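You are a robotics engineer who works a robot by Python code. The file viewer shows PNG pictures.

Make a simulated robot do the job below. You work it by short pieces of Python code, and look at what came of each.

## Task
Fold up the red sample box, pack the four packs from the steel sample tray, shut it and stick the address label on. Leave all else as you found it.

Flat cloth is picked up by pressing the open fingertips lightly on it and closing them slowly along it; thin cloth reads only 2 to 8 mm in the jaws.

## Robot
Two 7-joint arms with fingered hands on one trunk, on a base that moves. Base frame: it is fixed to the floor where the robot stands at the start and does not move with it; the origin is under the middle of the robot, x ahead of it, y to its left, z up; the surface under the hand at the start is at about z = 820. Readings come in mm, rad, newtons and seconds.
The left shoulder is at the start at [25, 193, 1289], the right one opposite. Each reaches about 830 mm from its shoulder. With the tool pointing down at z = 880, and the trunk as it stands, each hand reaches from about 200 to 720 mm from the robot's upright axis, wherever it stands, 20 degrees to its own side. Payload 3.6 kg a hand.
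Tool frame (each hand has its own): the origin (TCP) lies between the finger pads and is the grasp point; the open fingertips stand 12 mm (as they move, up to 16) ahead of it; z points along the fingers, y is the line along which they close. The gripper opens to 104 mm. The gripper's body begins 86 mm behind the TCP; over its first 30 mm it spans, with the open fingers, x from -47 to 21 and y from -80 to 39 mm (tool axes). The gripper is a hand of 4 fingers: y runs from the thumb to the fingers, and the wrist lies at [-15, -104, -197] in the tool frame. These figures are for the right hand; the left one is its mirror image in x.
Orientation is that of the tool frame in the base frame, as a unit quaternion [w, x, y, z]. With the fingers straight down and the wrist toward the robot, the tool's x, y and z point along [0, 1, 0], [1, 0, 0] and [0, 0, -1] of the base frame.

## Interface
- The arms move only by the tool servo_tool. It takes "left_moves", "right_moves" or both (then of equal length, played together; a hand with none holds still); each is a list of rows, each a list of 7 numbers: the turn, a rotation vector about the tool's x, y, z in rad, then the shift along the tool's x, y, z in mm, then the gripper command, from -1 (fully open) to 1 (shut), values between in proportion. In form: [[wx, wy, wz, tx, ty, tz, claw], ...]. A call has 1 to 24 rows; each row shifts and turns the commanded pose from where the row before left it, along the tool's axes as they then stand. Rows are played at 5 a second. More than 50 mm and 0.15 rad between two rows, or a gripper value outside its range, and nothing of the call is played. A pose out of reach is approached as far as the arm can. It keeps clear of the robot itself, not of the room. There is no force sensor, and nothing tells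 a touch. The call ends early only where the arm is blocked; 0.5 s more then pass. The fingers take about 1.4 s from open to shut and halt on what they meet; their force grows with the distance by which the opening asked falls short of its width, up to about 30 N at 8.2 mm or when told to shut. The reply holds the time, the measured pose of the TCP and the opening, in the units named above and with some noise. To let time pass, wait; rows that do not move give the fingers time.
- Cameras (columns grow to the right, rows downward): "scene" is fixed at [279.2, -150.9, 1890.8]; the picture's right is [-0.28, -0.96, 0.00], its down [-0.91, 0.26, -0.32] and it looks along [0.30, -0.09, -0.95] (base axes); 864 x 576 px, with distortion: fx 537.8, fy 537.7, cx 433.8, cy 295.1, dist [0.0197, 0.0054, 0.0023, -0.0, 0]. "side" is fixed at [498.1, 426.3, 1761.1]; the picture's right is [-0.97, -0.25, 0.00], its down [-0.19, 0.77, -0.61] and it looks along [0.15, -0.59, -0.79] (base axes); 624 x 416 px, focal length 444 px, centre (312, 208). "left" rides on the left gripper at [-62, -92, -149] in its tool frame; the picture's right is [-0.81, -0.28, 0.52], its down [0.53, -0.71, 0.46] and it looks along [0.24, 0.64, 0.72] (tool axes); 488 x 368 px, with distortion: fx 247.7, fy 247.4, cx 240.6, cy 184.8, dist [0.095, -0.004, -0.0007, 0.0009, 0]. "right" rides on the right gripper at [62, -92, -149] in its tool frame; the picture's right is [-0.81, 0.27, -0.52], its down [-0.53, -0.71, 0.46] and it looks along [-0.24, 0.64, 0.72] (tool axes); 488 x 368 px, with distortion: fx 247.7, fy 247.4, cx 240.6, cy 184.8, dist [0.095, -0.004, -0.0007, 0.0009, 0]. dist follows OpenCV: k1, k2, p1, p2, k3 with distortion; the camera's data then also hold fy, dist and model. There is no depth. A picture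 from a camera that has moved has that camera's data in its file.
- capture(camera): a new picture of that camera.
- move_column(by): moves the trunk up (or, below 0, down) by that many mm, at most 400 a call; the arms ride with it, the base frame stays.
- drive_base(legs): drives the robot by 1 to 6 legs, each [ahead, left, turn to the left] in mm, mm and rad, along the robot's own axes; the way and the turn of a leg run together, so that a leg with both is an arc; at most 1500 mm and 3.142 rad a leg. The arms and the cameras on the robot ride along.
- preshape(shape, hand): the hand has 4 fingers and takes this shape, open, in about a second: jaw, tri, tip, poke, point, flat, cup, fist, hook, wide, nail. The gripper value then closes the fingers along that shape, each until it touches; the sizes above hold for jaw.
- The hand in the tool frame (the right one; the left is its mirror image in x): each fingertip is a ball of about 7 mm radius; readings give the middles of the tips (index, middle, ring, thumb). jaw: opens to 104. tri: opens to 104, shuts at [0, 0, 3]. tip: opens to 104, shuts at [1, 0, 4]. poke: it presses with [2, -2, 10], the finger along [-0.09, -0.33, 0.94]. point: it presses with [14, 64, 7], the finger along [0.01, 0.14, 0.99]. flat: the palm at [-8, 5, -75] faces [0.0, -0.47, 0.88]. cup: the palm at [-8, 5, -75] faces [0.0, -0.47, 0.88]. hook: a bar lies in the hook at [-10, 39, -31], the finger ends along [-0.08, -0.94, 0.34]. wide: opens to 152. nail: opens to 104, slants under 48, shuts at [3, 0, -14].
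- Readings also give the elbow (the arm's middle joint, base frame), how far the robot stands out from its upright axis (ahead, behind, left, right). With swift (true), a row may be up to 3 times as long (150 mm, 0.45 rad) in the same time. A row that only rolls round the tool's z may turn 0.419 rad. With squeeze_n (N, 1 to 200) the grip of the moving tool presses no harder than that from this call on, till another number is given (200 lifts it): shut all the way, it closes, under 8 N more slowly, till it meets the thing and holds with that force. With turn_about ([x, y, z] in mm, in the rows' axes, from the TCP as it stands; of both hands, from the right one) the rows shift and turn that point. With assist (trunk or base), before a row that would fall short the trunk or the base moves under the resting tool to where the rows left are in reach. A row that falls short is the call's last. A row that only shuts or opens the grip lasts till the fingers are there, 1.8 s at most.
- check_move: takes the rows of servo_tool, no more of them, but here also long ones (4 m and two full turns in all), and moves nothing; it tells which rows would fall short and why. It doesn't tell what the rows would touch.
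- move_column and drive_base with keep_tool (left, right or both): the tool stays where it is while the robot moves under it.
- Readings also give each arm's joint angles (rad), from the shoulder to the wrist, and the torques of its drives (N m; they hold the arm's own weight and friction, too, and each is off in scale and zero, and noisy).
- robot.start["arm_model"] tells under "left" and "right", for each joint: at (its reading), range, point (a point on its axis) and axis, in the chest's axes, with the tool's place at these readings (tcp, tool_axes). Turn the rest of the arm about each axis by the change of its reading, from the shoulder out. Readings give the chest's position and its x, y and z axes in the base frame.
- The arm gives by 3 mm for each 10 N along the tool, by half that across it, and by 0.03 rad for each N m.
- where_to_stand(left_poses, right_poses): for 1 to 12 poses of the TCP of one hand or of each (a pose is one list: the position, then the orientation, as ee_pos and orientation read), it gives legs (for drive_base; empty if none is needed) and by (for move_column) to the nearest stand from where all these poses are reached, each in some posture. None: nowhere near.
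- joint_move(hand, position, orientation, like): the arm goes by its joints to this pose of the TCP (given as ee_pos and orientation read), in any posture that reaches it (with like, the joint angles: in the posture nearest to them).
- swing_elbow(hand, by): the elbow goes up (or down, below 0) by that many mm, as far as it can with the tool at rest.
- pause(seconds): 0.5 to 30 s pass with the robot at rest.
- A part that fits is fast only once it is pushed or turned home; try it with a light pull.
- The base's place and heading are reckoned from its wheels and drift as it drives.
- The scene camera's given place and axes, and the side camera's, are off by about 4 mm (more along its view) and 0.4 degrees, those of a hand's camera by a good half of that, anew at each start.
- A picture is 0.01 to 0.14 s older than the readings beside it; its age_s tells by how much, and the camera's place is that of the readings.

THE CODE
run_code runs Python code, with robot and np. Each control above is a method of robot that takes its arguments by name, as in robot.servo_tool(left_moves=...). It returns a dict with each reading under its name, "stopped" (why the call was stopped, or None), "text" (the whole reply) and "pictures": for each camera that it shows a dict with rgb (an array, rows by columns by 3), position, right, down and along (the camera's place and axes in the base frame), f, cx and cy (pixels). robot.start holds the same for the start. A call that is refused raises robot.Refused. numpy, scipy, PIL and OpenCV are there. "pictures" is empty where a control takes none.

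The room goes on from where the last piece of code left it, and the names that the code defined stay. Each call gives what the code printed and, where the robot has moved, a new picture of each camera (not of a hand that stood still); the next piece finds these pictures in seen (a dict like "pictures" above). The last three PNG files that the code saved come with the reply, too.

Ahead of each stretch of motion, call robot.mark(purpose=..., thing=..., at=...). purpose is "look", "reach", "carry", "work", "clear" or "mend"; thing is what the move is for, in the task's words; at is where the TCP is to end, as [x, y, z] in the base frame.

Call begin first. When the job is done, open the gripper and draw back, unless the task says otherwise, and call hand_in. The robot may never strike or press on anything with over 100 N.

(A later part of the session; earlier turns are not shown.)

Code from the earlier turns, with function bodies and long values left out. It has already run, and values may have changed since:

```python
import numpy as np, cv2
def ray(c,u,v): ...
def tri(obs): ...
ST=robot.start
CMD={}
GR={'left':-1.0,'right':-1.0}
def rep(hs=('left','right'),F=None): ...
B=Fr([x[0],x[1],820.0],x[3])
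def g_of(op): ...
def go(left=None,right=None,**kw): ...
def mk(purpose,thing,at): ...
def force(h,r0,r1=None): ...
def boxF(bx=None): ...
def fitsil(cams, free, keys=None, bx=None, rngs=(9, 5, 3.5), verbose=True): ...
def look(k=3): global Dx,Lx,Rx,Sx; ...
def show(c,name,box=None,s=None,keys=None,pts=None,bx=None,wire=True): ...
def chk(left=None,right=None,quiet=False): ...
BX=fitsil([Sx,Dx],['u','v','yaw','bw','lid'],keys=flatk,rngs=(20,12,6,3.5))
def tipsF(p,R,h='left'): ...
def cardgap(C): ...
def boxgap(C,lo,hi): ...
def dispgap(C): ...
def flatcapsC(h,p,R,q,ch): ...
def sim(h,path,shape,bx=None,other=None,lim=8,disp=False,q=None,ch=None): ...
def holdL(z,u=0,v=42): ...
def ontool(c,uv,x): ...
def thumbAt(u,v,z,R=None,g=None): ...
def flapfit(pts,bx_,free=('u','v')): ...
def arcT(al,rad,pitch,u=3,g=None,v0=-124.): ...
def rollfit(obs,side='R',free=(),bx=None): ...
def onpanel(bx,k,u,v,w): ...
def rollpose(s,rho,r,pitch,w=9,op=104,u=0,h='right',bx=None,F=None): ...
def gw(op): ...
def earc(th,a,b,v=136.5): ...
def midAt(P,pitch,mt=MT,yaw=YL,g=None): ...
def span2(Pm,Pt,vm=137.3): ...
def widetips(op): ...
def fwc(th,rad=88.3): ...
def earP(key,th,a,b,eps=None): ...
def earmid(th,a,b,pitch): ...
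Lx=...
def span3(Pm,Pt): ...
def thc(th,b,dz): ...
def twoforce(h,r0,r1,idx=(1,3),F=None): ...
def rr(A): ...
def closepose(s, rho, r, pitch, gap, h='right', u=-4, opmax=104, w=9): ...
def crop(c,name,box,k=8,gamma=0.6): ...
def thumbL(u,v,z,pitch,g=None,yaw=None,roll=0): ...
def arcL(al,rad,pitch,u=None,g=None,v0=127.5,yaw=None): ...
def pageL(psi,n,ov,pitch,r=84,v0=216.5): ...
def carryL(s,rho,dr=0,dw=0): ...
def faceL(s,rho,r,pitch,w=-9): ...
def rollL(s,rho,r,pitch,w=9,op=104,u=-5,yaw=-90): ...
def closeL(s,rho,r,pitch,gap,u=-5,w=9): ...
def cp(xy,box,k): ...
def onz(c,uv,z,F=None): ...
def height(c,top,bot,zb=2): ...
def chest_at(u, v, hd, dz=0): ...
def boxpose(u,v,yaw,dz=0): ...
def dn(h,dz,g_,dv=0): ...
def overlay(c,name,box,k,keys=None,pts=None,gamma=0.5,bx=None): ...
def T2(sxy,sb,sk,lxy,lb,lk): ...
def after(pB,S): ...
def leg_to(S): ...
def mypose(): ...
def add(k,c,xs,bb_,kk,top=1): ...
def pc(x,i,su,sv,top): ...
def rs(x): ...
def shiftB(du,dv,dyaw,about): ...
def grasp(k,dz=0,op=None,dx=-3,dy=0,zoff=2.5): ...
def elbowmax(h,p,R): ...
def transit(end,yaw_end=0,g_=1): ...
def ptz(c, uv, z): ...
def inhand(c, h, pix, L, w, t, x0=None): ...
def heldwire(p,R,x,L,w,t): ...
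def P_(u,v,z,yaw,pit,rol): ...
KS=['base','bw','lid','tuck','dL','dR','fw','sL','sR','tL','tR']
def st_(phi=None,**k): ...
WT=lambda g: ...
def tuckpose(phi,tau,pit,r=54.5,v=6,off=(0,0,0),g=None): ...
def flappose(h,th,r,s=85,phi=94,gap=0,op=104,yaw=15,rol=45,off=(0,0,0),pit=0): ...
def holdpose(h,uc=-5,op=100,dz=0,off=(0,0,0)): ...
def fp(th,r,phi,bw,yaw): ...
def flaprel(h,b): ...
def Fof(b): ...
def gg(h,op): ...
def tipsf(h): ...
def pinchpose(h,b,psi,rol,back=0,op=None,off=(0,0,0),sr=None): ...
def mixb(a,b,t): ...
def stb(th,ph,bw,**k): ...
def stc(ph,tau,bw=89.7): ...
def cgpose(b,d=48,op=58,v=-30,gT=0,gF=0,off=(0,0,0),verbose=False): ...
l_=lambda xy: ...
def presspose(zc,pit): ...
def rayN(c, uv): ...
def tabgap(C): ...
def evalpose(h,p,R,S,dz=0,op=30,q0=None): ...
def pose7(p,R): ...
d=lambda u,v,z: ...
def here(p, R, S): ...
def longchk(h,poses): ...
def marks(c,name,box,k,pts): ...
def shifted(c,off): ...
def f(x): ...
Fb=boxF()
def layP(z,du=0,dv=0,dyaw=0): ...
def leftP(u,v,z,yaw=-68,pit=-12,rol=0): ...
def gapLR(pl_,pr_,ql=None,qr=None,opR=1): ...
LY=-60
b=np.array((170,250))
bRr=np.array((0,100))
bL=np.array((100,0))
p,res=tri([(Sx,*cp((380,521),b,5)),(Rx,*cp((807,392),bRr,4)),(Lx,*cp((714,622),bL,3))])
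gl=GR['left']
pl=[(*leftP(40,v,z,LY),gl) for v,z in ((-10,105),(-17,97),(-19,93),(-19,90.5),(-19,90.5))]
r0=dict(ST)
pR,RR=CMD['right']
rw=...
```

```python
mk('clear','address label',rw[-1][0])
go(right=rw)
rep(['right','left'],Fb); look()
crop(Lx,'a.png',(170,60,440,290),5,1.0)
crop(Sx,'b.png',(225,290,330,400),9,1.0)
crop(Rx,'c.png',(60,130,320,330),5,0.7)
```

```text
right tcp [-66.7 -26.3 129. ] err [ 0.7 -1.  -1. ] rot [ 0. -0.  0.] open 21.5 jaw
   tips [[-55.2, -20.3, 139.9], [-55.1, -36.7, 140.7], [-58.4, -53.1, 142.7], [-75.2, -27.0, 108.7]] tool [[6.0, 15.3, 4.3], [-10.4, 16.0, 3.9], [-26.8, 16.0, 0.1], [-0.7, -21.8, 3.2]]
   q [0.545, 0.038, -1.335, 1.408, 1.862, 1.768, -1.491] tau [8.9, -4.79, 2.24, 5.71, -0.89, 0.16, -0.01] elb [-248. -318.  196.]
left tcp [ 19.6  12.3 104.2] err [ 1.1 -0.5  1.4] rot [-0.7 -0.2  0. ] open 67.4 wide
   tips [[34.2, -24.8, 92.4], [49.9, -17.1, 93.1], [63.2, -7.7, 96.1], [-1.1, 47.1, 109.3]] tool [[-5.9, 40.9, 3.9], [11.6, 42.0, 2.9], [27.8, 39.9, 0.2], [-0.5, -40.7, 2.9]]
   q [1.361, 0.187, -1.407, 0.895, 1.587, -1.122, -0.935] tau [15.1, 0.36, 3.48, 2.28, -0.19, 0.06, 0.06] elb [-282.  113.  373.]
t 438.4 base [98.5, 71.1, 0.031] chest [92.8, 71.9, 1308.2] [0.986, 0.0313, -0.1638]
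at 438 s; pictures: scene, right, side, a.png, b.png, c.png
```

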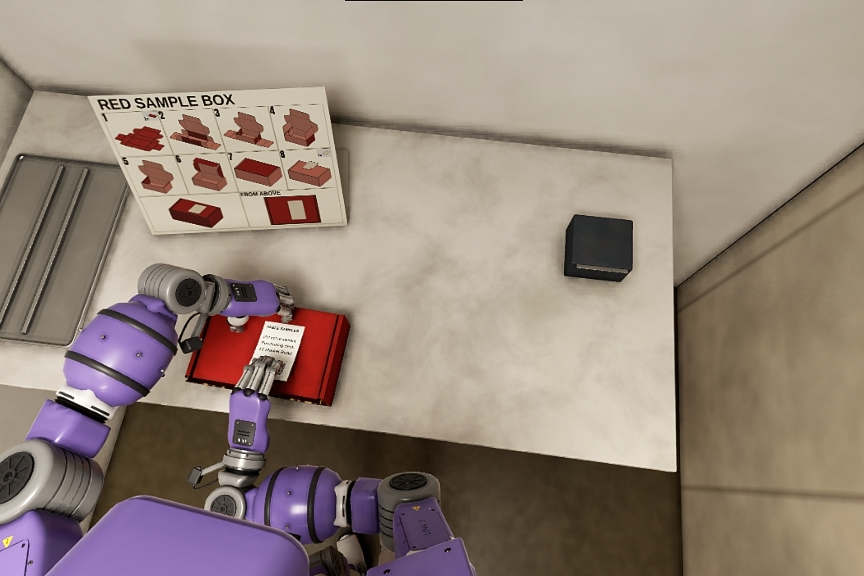

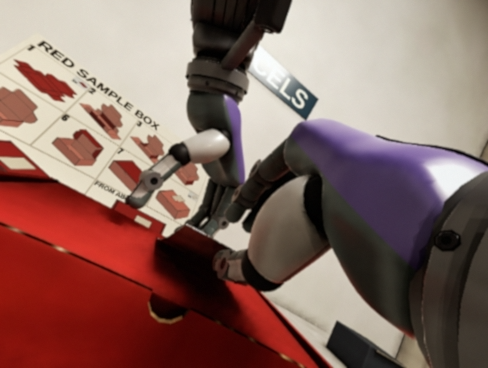

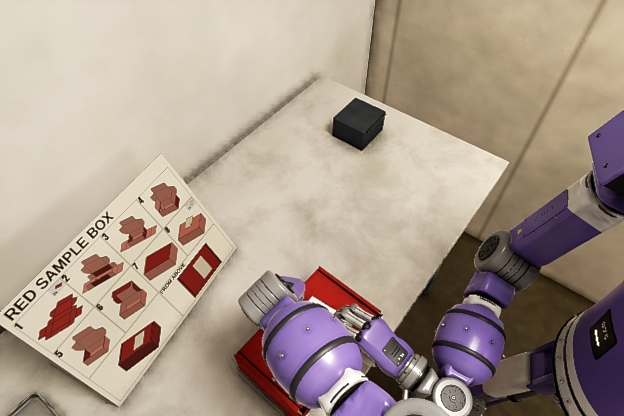

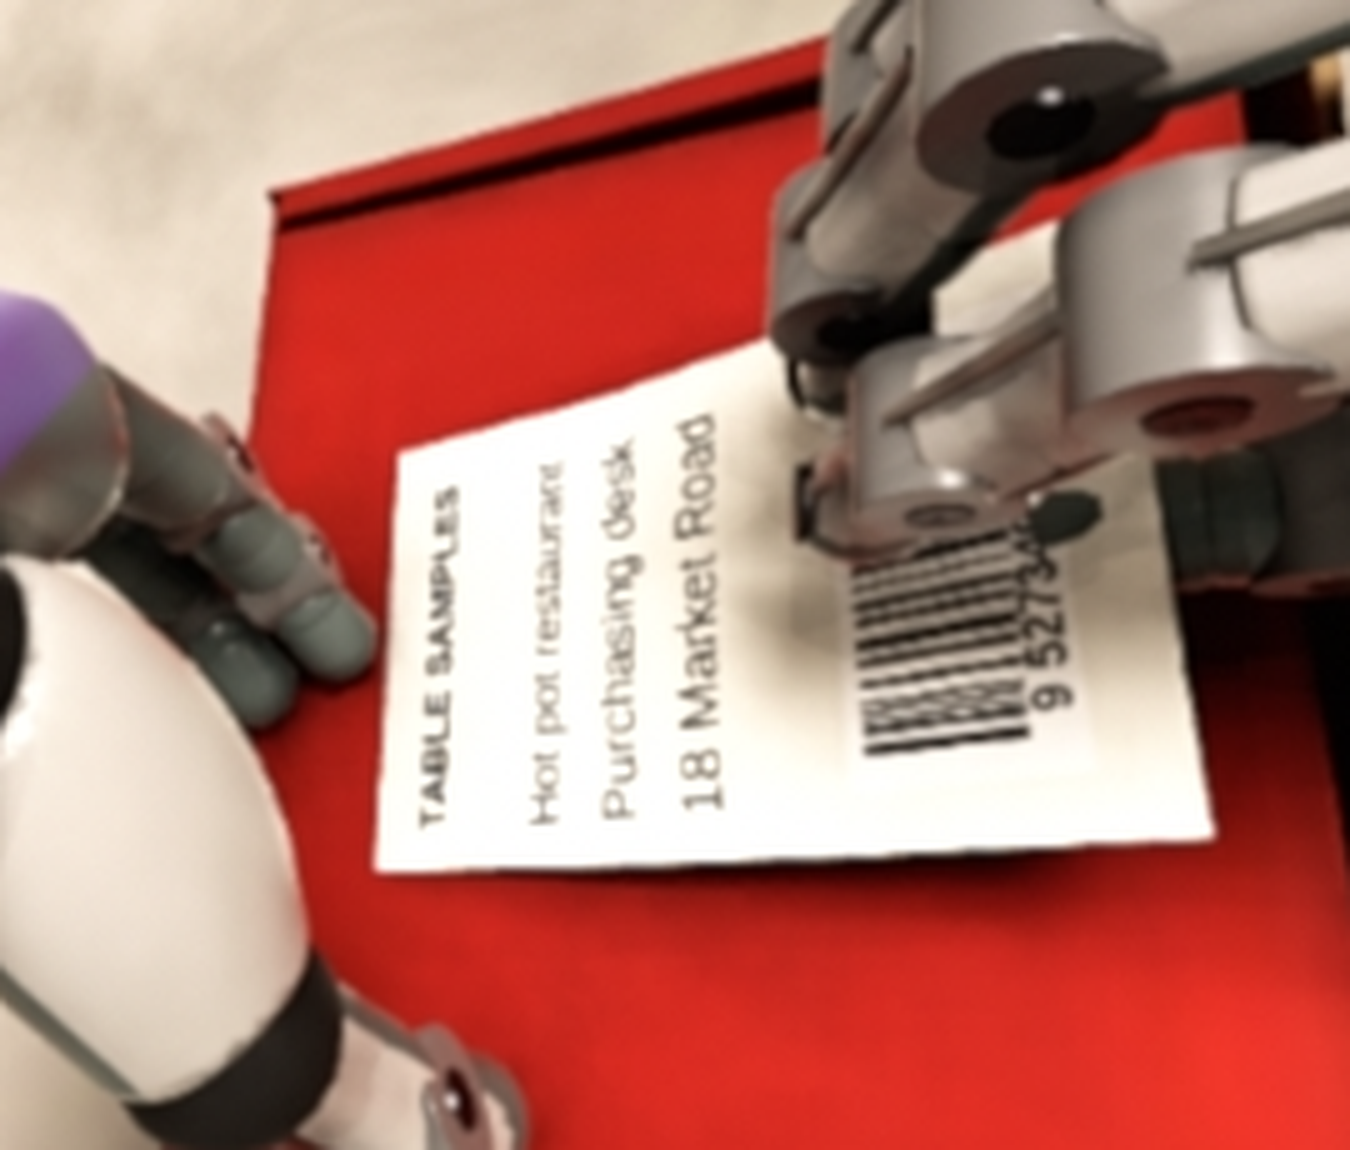

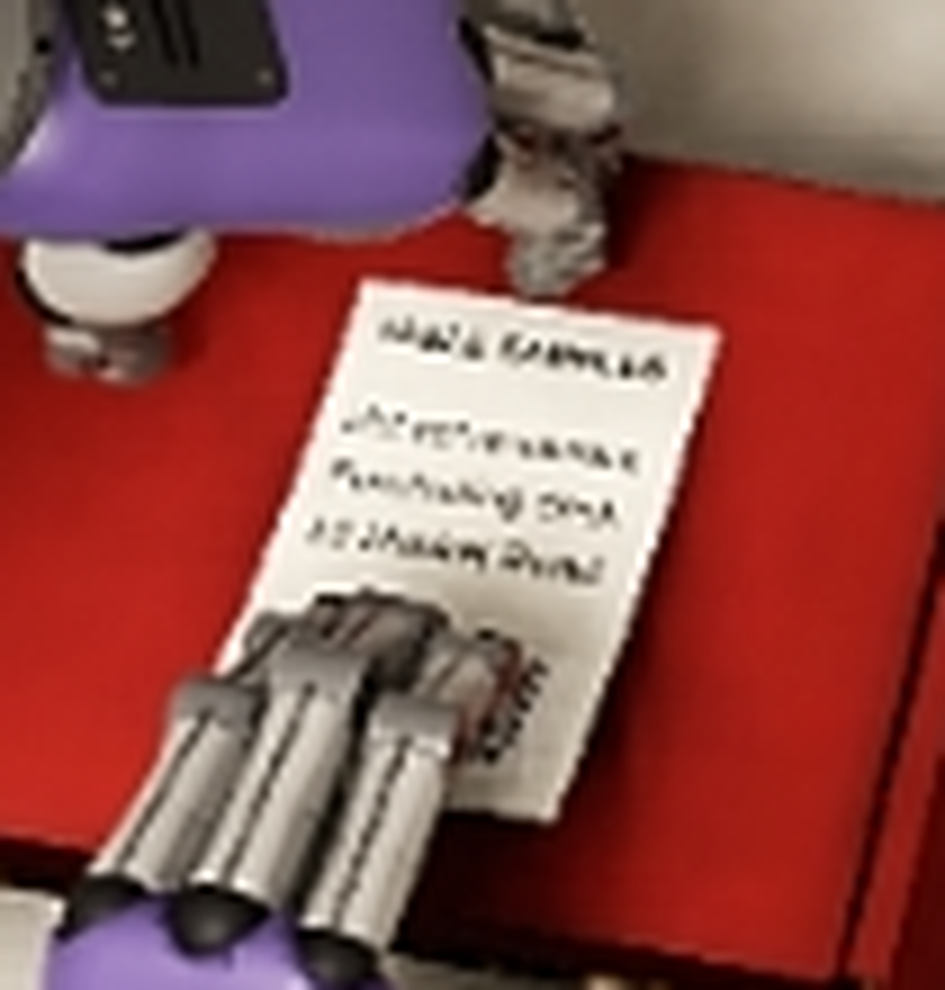

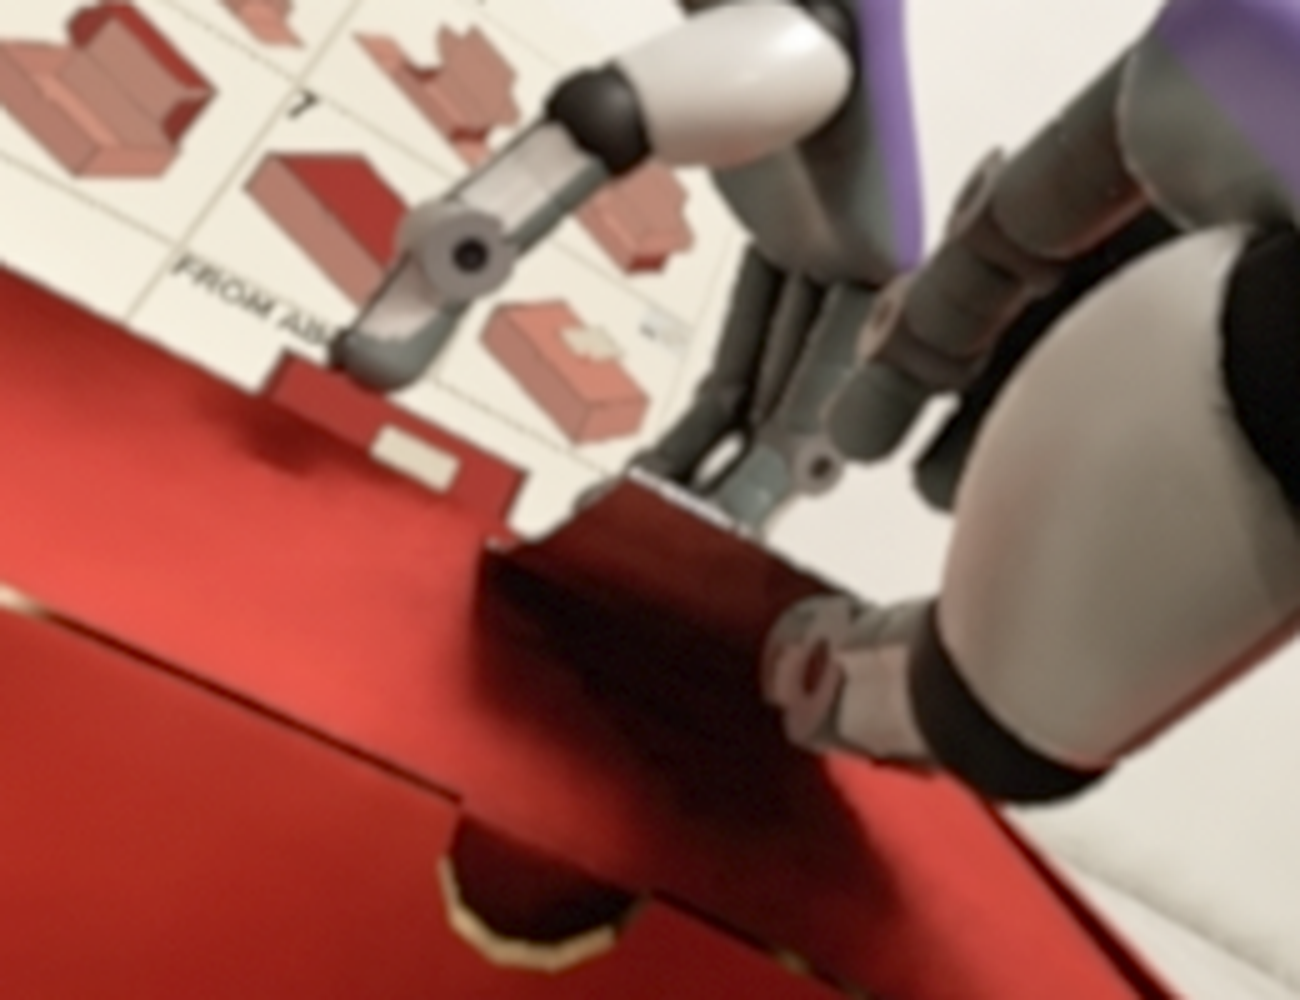

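```python
Fb_old=Fb; b0=dict(BX); b0['u']-=21
bn=fitsil([Sx,Dx,Lx],['u','v','yaw'],KS,b0)
BX.update(u=bn['u'],v=bn['v'],yaw=bn['yaw']); Fb=boxF()
bL=np.array((170,60)); bS=np.array((225,290)); bRr=np.array((60,130))
for nm,o in dict(fr=[(Sx,*cp((722,326),bS,9)),(Lx,*cp((397,452),bL,5))],fl=[(Sx,*cp((362,279),bS,9)),(Lx,*cp((375,872),bL,5)),(Rx,*cp((487,540),bRr,5))],nl=[(Rx,*cp((630,472),bRr,5)),(Lx,*cp((1217,837),bL,5))]).items():
    p,res=tri(o); print(nm,Fb.l(p).round(1),res)
print('nr',Fb.l(B.w(onz(Sx,cp((557,822),bS,9),118))).round(1))
print('sideR_back',Fb.l(B.w(onz(Lx,cp((270,191),bL,5),84.5))).round(1))
rep(['left','right'],Fb)
print('right force',force('right',r0),'left',force('left',r0))
show(Sx,'a.png',(170,270,370,420),5)
crop(Lx,'b.png',(0,0,488,368),3,0.8)
```

```text
{'u': (6.1, 0.2), 'v': (297.8, 0.3), 'yaw': (-2.8, 0.1)} n [113, 89, 67] rms 1.06
fr [ 50.1 -63.2  81.2] [array([-0. ,  0.1]), array([-0.1,  0.1])]
fl [46.3 14.3 85.8] [array([-0.8, -0.1]), array([-0.2, -2.5]), array([-1.1,  0.4])]
nl [-64.2  13.7 117.8] [array([-0.9, -0.3]), array([ 0.1, -1.2])]
nr [-61.4 -67.4 118. ]
sideR_back [  83.6 -127.9   84.5]
left tcp [ 40.4  14.5 104.2] err [ 1.1 -0.5  1.4] rot [-0.7 -0.2  0. ] open 67.4 wide
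   tips [[54.8, -22.6, 92.4], [70.6, -15.1, 93.1], [83.9, -5.7, 96.1], [19.8, 49.4, 109.3]] tool [[-5.9, 40.9, 3.9], [11.6, 42.0, 2.9], [27.8, 39.9, 0.2], [-0.5, -40.7, 2.9]]
   q [1.361, 0.187, -1.407, 0.895, 1.587, -1.122, -0.935] tau [15.1, 0.36, 3.48, 2.28, -0.19, 0.06, 0.06] elb [-261.  116.  373.]
right tcp [-46.1 -23.7 129. ] err [ 0.7 -1.  -1. ] rot [ 0. -0.  0.] open 21.5 jaw
   tips [[-34.5, -17.7, 139.9], [-34.6, -34.1, 140.7], [-37.9, -50.5, 142.7], [-54.6, -24.4, 108.7]] tool [[6.0, 15.3, 4.3], [-10.4, 16.0, 3.9], [-26.8, 16.0, 0.1], [-0.7, -21.8, 3.2]]
   q [0.545, 0.038, -1.335, 1.408, 1.862, 1.768, -1.491] tau [8.9, -4.79, 2.24, 5.71, -0.89, 0.16, -0.01] elb [-229. -315.  196.]
t 438.4 base [98.5, 71.1, 0.031] chest [92.8, 71.9, 1308.2] [0.986, 0.0313, -0.1638]
right force [ 2.7  0.  -0.2] left [ 0.  -1.1  6.7]
at 438 s; pictures: a.png, b.png
```

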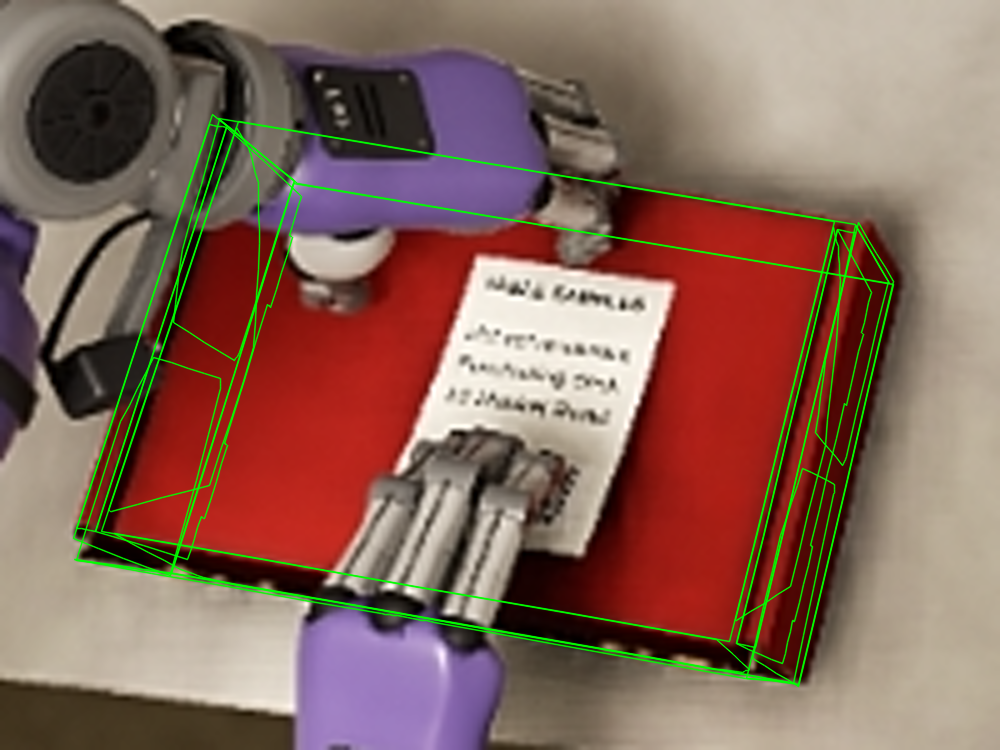

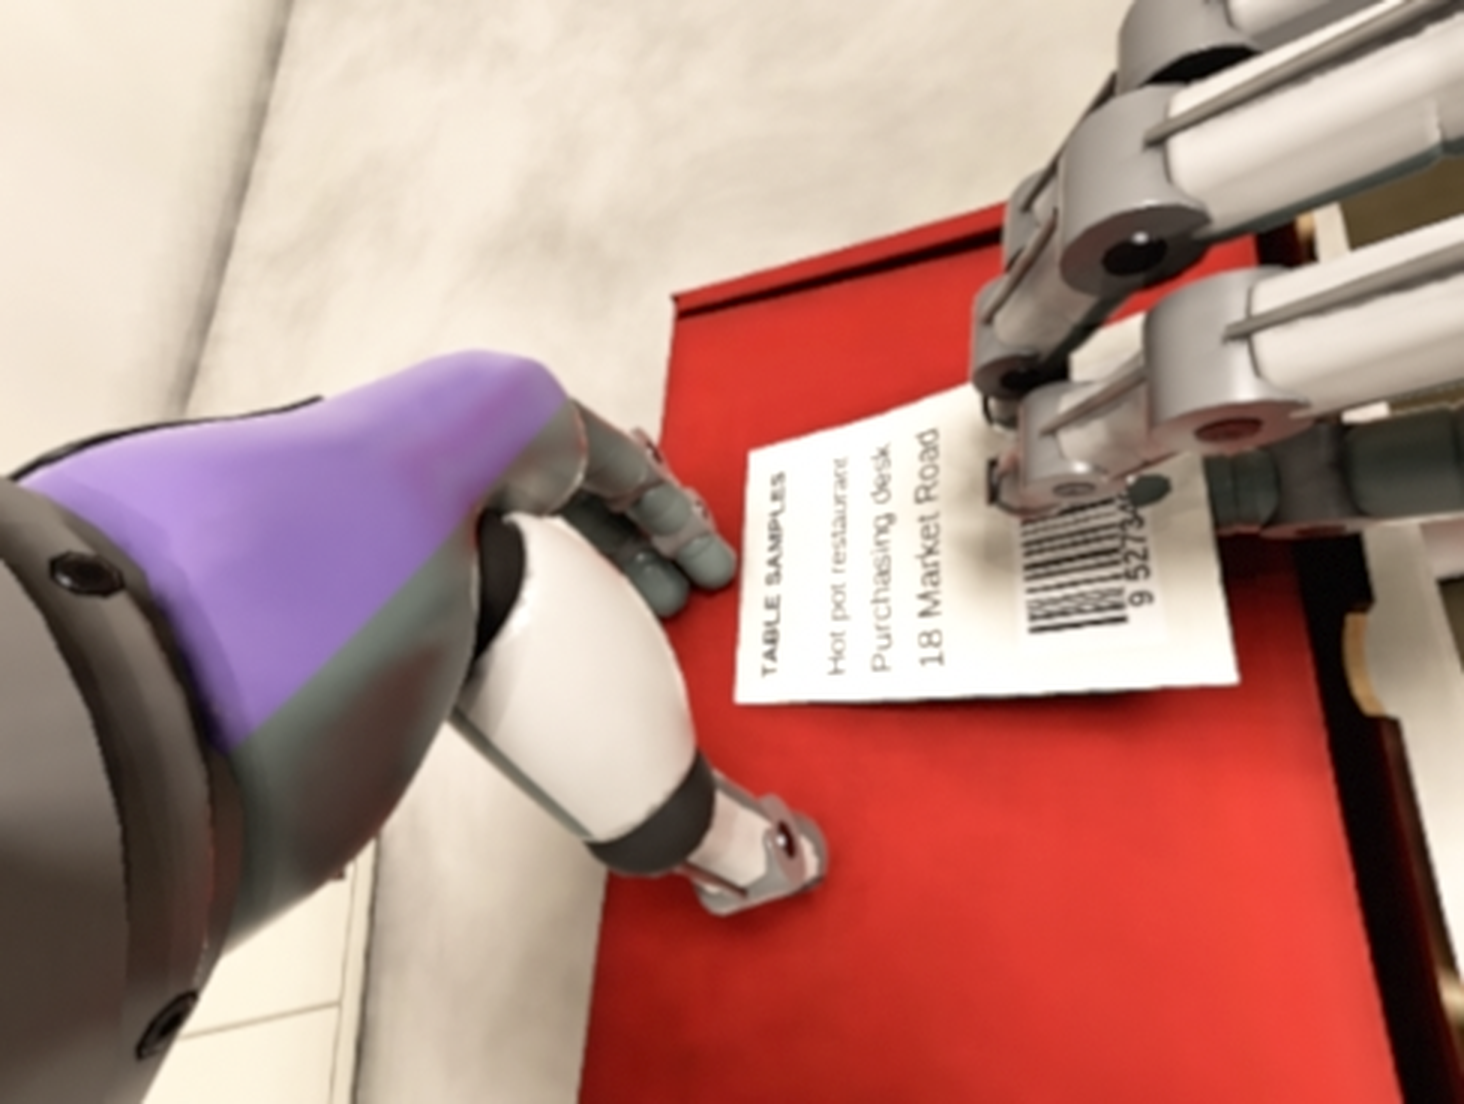

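```python
def avg(cam,n=4):
    ims=[]
    for i in range(n):
        r=robot.capture(camera=cam); c=r['pictures'][cam]; ims.append(c['rgb'].astype(float))
    return np.mean(ims,0).astype(np.uint8)
Ra=dict(Rx); Ra['rgb']=avg('right'); La=dict(Lx); La['rgb']=avg('left')
crop(Ra,'a.png',(145,205,265,300),12,0.45)
crop(La,'b.png',(235,190,425,250),8,1.3)
crop(La,'c.png',(330,110,460,200),10,0.7)
rep(['right'],Fb)
```

```text
right tcp [-46.1 -23.7 129. ] err [ 0.7 -1.  -1. ] rot [ 0. -0.  0.] open 21.5 jaw
   tips [[-34.5, -17.7, 139.9], [-34.6, -34.1, 140.7], [-37.9, -50.5, 142.7], [-54.6, -24.4, 108.7]] tool [[6.0, 15.3, 4.3], [-10.4, 16.0, 3.9], [-26.8, 16.0, 0.1], [-0.7, -21.8, 3.2]]
   q [0.545, 0.038, -1.335, 1.408, 1.862, 1.768, -1.491] tau [8.9, -4.79, 2.24, 5.71, -0.89, 0.16, -0.01] elb [-229. -315.  196.]
t 438.4 base [98.5, 71.1, 0.031] chest [92.8, 71.9, 1308.2] [0.986, 0.0313, -0.1638]
at 438 s; pictures: a.png, b.png, c.png
```

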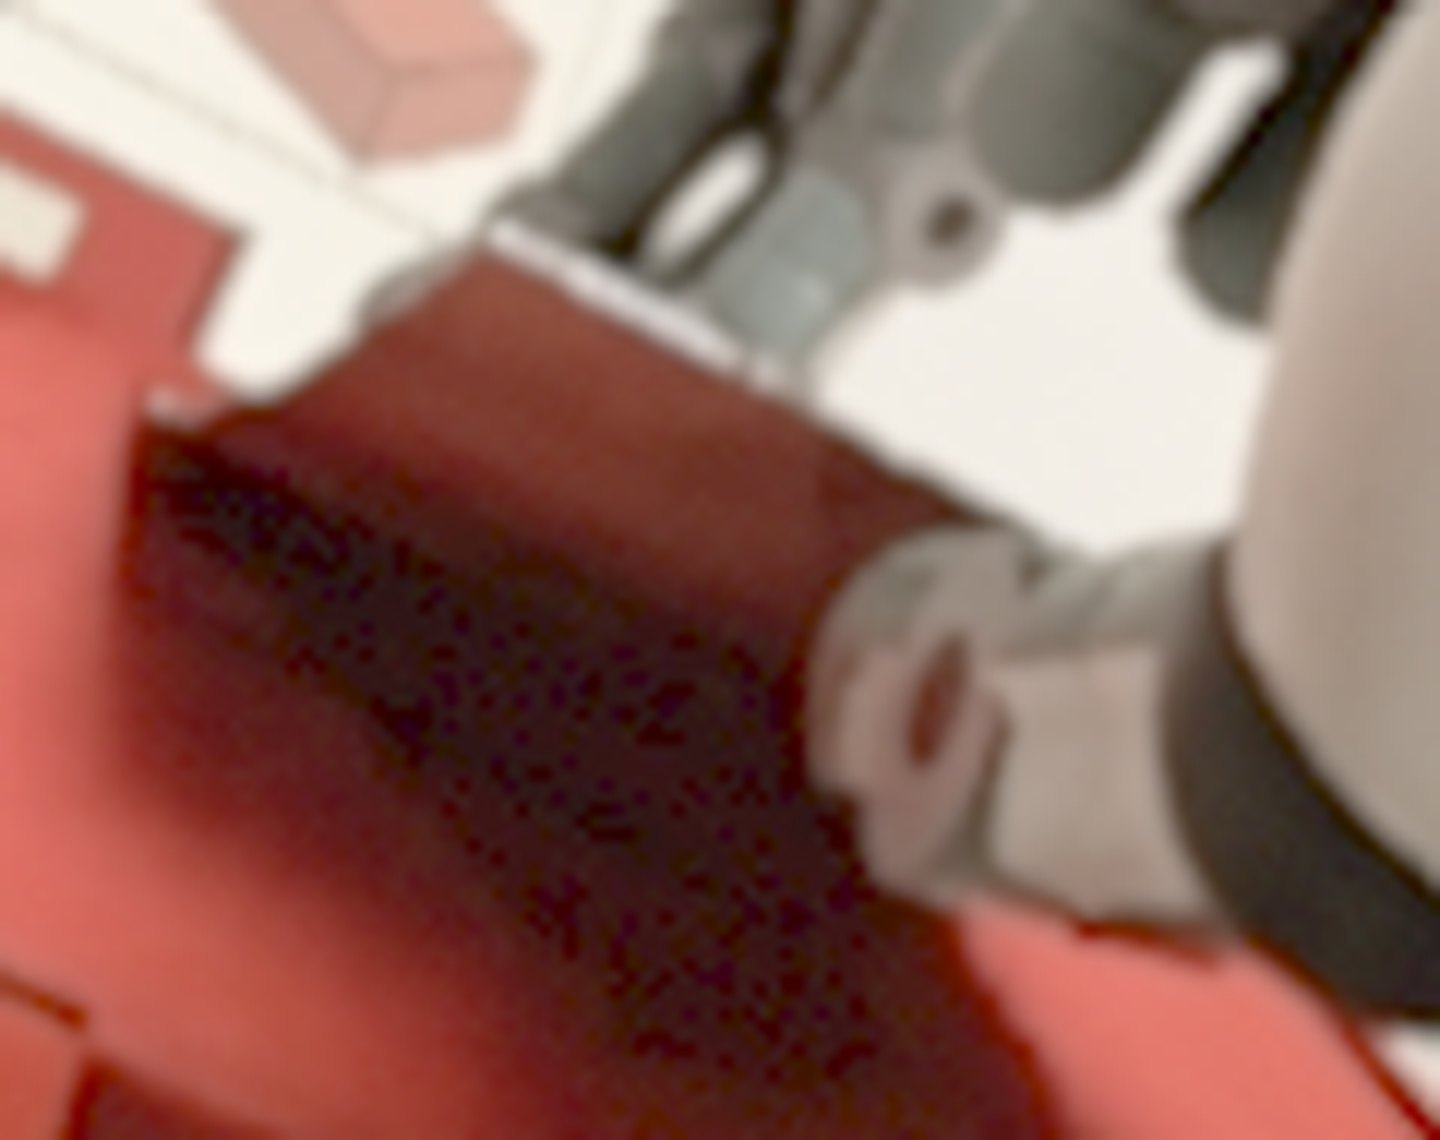

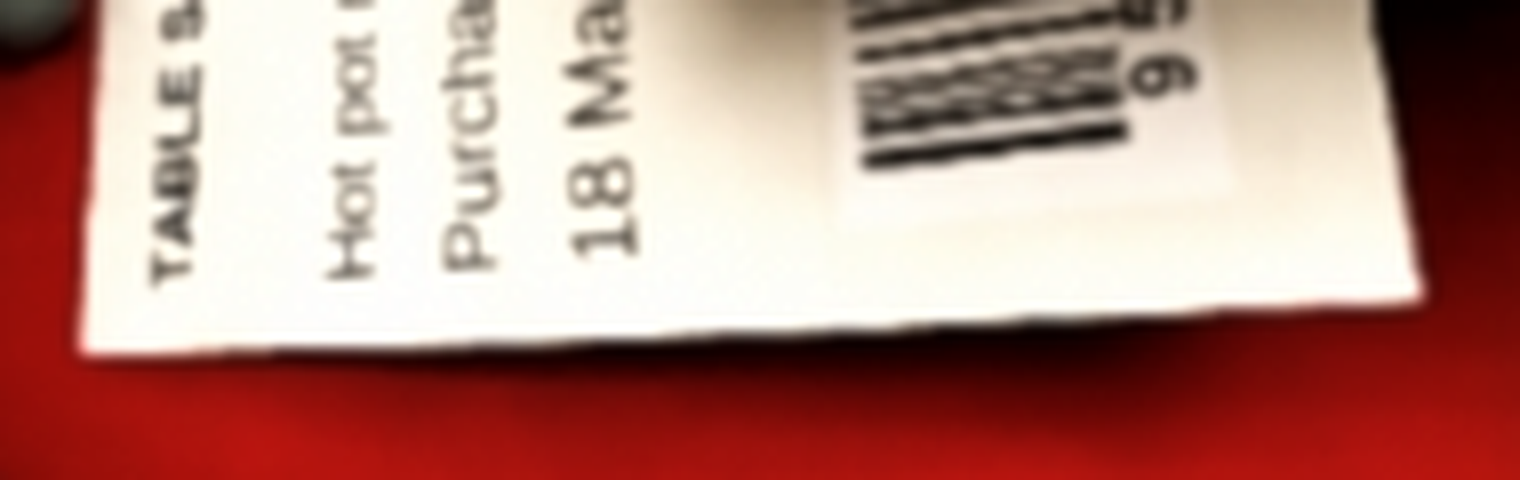

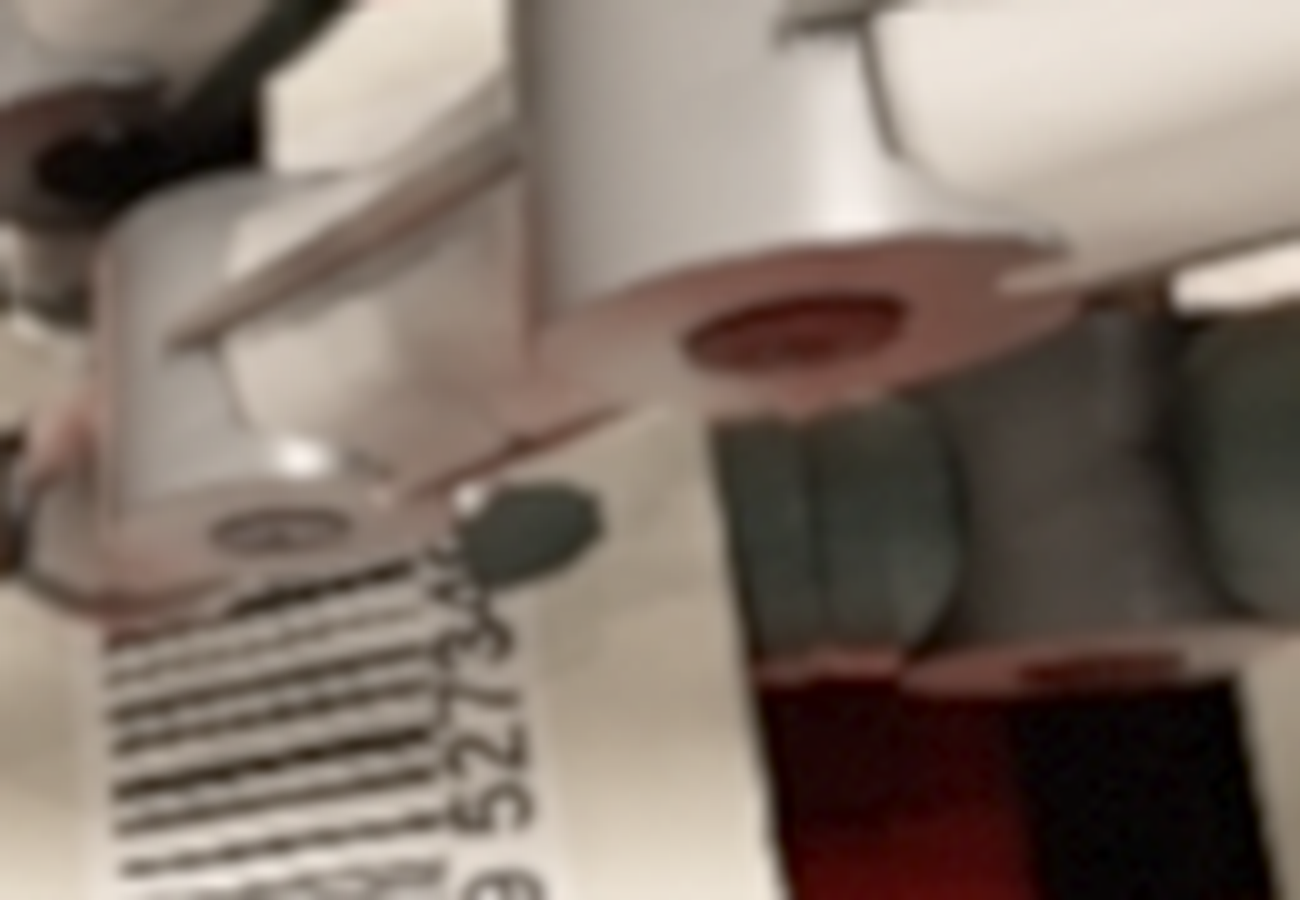

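```python
def onv(c,uv,v):
    r=Fb.R.T@ray(c,*uv); o=Fb.l(np.array(c['position'])); t=(v-o[1])/r[1]; return o+t*r
bb=np.array((145,205))
for v in (14,16,18):
    print(v,[onv(Rx,cp(x,bb,12),v)[[0,2]].round(1).tolist() for x in [(148,395),(165,425),(200,432),(290,395),(380,325),(490,238)]])
print(Fb.l(np.array(Rx['position'])))
# label top view from the left camera
for x in [(80,357),(420,350),(830,333),(1425,303)]:
    print([Fb.l(B.w(onz(Lx,cp(x,np.array((235,190)),8),z))).round(1).tolist() for z in (86,92,100,118)])
```

```text
14 [[43.1, 87.1], [17.0, 89.7], [-6.2, 93.9], [-36.7, 102.7], [-53.4, 110.2], [-70.2, 118.0]]
16 [[20.1, 90.5], [-3.8, 92.9], [-25.0, 96.8], [-52.8, 104.8], [-68.0, 111.6], [-83.4, 118.7]]
18 [[-3.0, 94.0], [-24.6, 96.1], [-43.7, 99.6], [-69.0, 106.8], [-82.7, 113.0], [-96.6, 119.5]]
[-222.605   37.072  126.621]
[[45.9, 16.5, 86.0], [42.8, 17.3, 92.0], [38.8, 18.3, 100.0], [29.7, 20.6, 118.0]]
[[9.8, 15.1, 86.0], [7.9, 15.9, 92.0], [5.4, 17.0, 100.0], [-0.2, 19.4, 118.0]]
[[-26.2, 12.7, 86.0], [-26.9, 13.6, 92.0], [-27.9, 14.8, 100.0], [-30.0, 17.4, 118.0]]
[[-67.2, 9.3, 86.0], [-66.5, 10.3, 92.0], [-65.7, 11.6, 100.0], [-63.9, 14.5, 118.0]]
at 438 s; pictures: none, as the robot has not moved
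```

```python
pR,RR=CMD['right']; gr=GR['right']
pl=[(*leftP(u,-19,z,LY),gl) for u,z in ((60,97),(57,104),(51,107),(45,107),(40,106),(39,105))]
pr=[(pR+Fb.R@[10*k,3.2*k,-3*k],RR,gr) for k in (0,0,0.25,0.6,0.9,1)]
print(Fb.l(CMD['left'][0]),Fb.l(pl[0][0]))
mk('mend','address label',pr[-1][0])
go(left=pl,right=pr)
rep(['left','right'],Fb); look()
crop(Lx,'a.png',(170,60,440,290),5,1.0)
crop(Sx,'b.png',(170,270,370,420),5,1.0)
crop(Rx,'c.png',(60,130,320,330),5,0.7)
```

```text
[ 39.237  15.006 102.837] [ 38.457  12.813 109.337]
left tcp [ 17.3  13.2 117.4] err [-0.2  0.4  0.1] rot [-0.  -0.1 -0.4] open 66.3 wide
   tips [[31.0, -23.0, 105.1], [46.2, -14.4, 105.0], [60.7, -6.9, 109.0], [-3.2, 48.1, 123.0]] tool [[-6.0, 39.9, 4.1], [11.5, 40.0, 4.2], [27.8, 39.9, 0.2], [-0.5, -40.7, 2.9]]
   q [1.363, 0.288, -1.417, 1.101, 1.548, -1.131, -0.813] tau [17.15, -0.6, 6.66, 2.93, 0.48, 0.17, 0.0] elb [-280.  139.  375.]
right tcp [-36.8 -19.6 127.5] err [ 0.  -0.   0.5] rot [ 0. -0.  0.] open 20.4 jaw
   tips [[-25.4, -13.7, 138.6], [-25.2, -30.0, 139.2], [-28.6, -46.4, 141.2], [-43.5, -19.3, 109.9]] tool [[5.9, 15.4, 4.0], [-10.4, 16.0, 3.9], [-26.8, 16.0, 0.1], [0.3, -18.6, 3.3]]
   q [0.569, 0.037, -1.339, 1.379, 1.89, 1.761, -1.47] tau [10.23, -4.98, 2.43, 5.07, -0.83, 0.06, -0.01] elb [-223. -312.  200.]
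t 440.1 base [98.5, 71.1, 0.031] chest [93.3, 71.8, 1308.3] [0.986, 0.0313, -0.164]
at 440 s; pictures: scene, right, left, side, a.png, b.png, c.png
```

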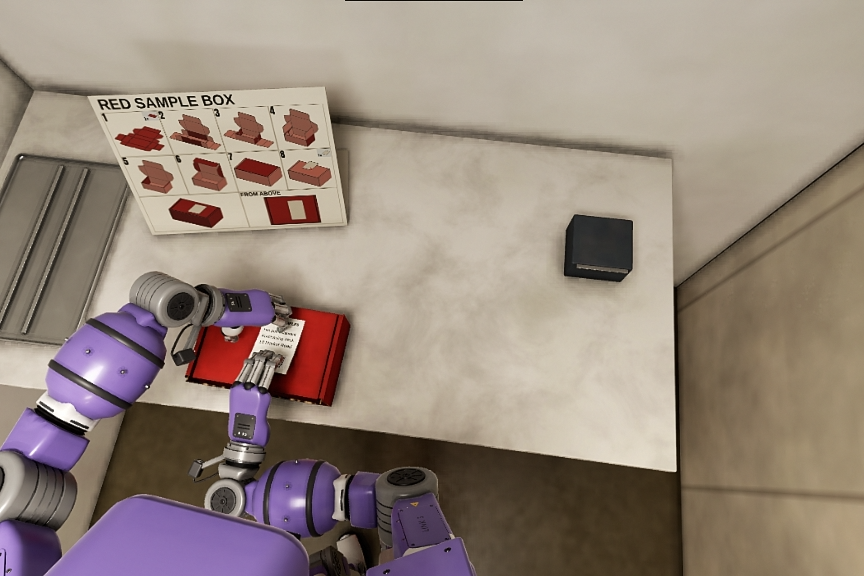

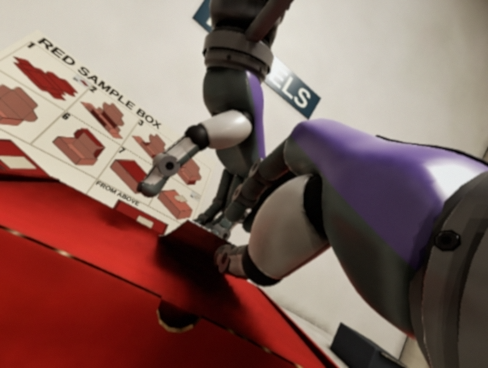

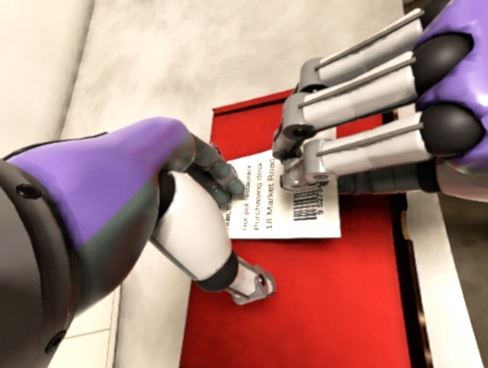

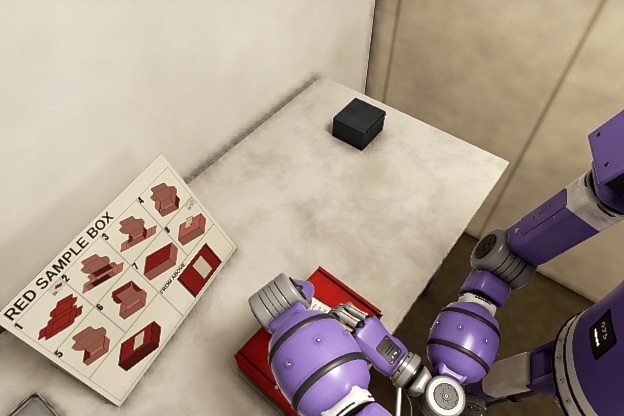

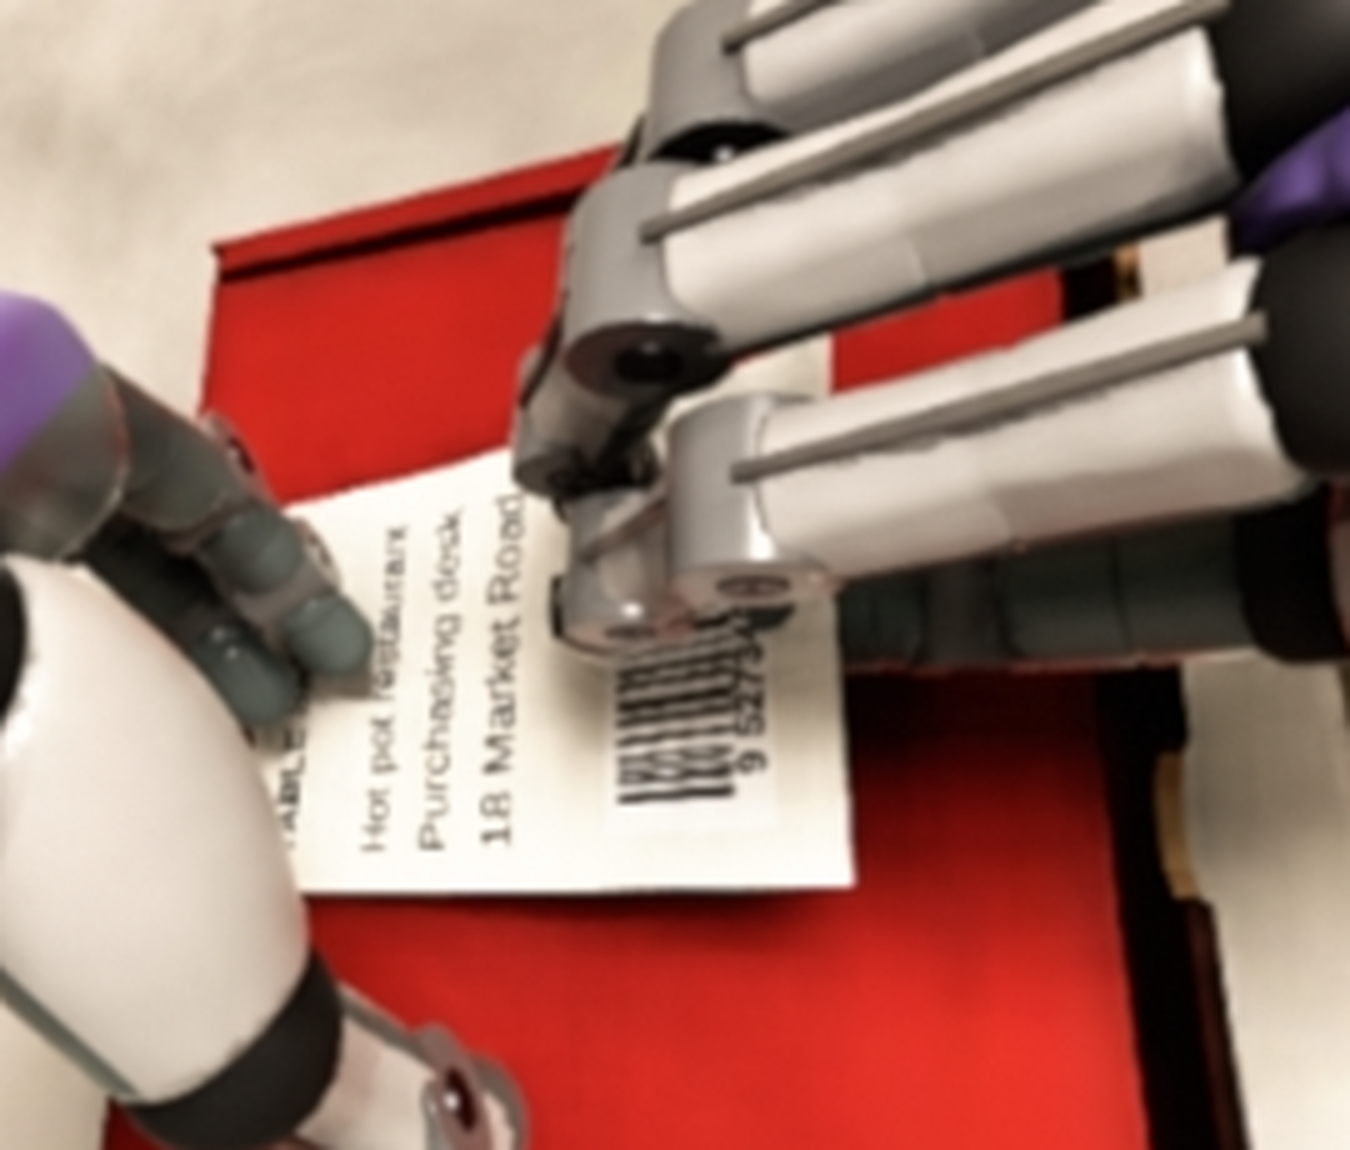

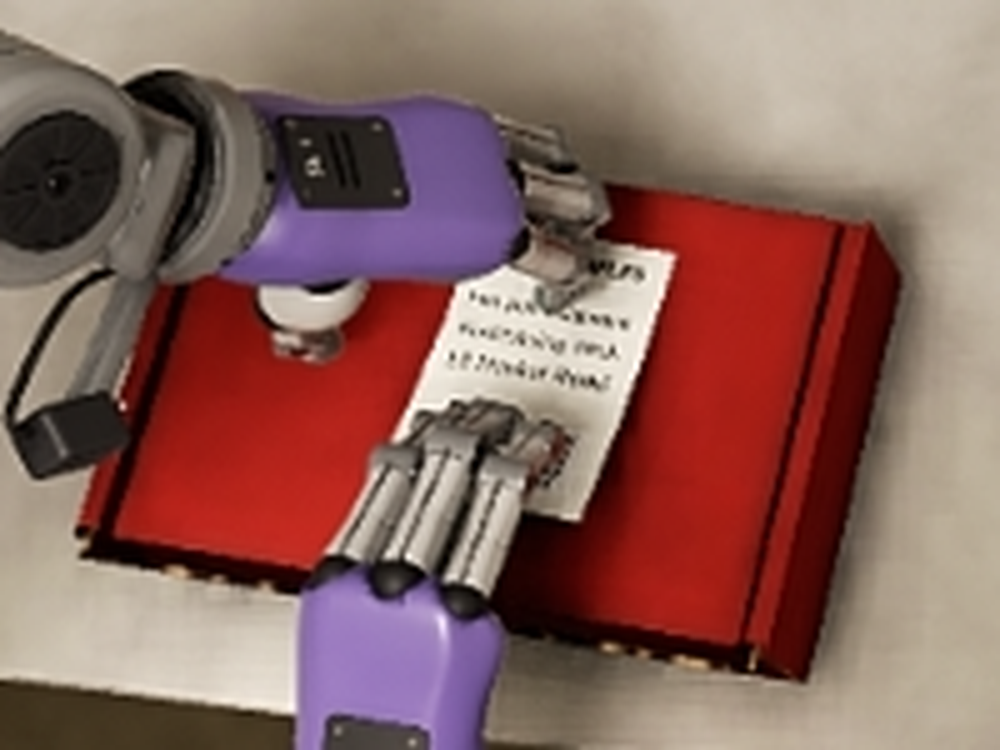

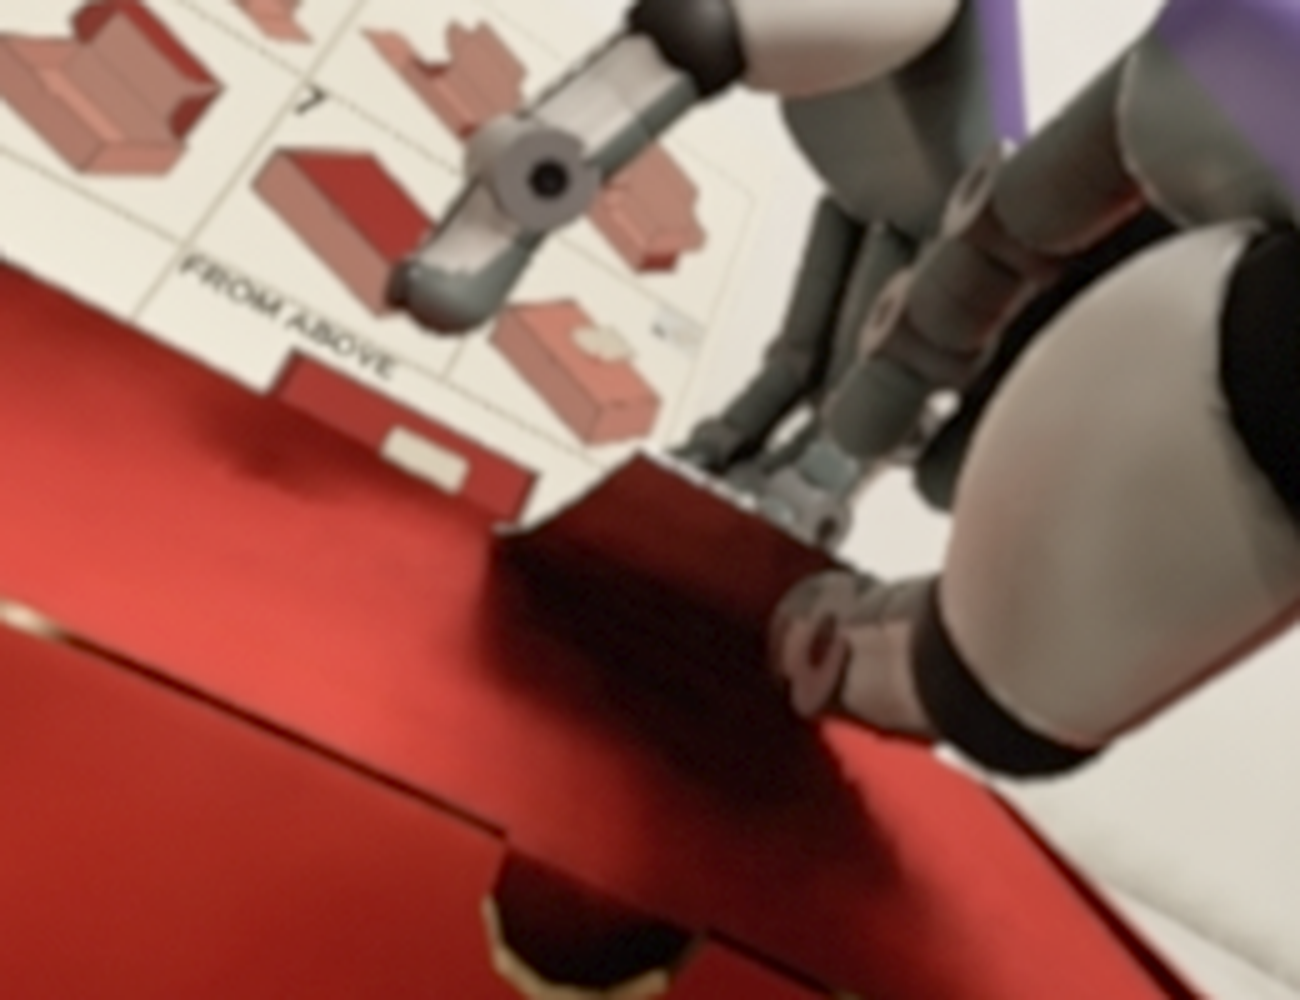

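```python
b=np.array((170,270)); bL=np.array((170,60)); bRr=np.array((60,130))
def sc(v,z=84.5,b=b,k=5): return Fb.l(B.w(onz(Sx,cp(v,b,k),z))).round(1)
print('fr',sc((677,251)),'nr',sc((581,521),118),'box',sc((868,223)),sc((838,226)),sc((743,641)),sc((113,538)),sc((75,531)))
p,res=tri([(Rx,*cp((640,450),bRr,5)),(Lx,*cp((856,887),bL,5))]); print('nl',Fb.l(p).round(1),res)
print('left edge',Fb.l(B.w(onz(Lx,cp((310,895),bL,5),86.5))).round(1),'right edge',Fb.l(B.w(onz(Lx,cp((287,508),bL,5),86.5))).round(1),Fb.l(B.w(onz(Lx,cp((212,244),bL,5),84.5))).round(1))
```

```text
fr [ 61.  -61.7  84.5] nr [-49.4 -63.  118. ] box [  84.2 -130.7   84.5] [  81.1 -119.7   84.5] [ -77.4 -122.    84.5] [-80.1 114.5  84.5] [-80.  129.   84.5]
nl [-52.2  17.6 118.2] [array([-0.1, -0.1]), array([ 0. , -0.2])]
left edge [42.4 18.2 86.5] right edge [ 55.5 -59.1  86.5] [  84.1 -129.1   84.5]
at 440 s; pictures: none, as the robot has not moved
```

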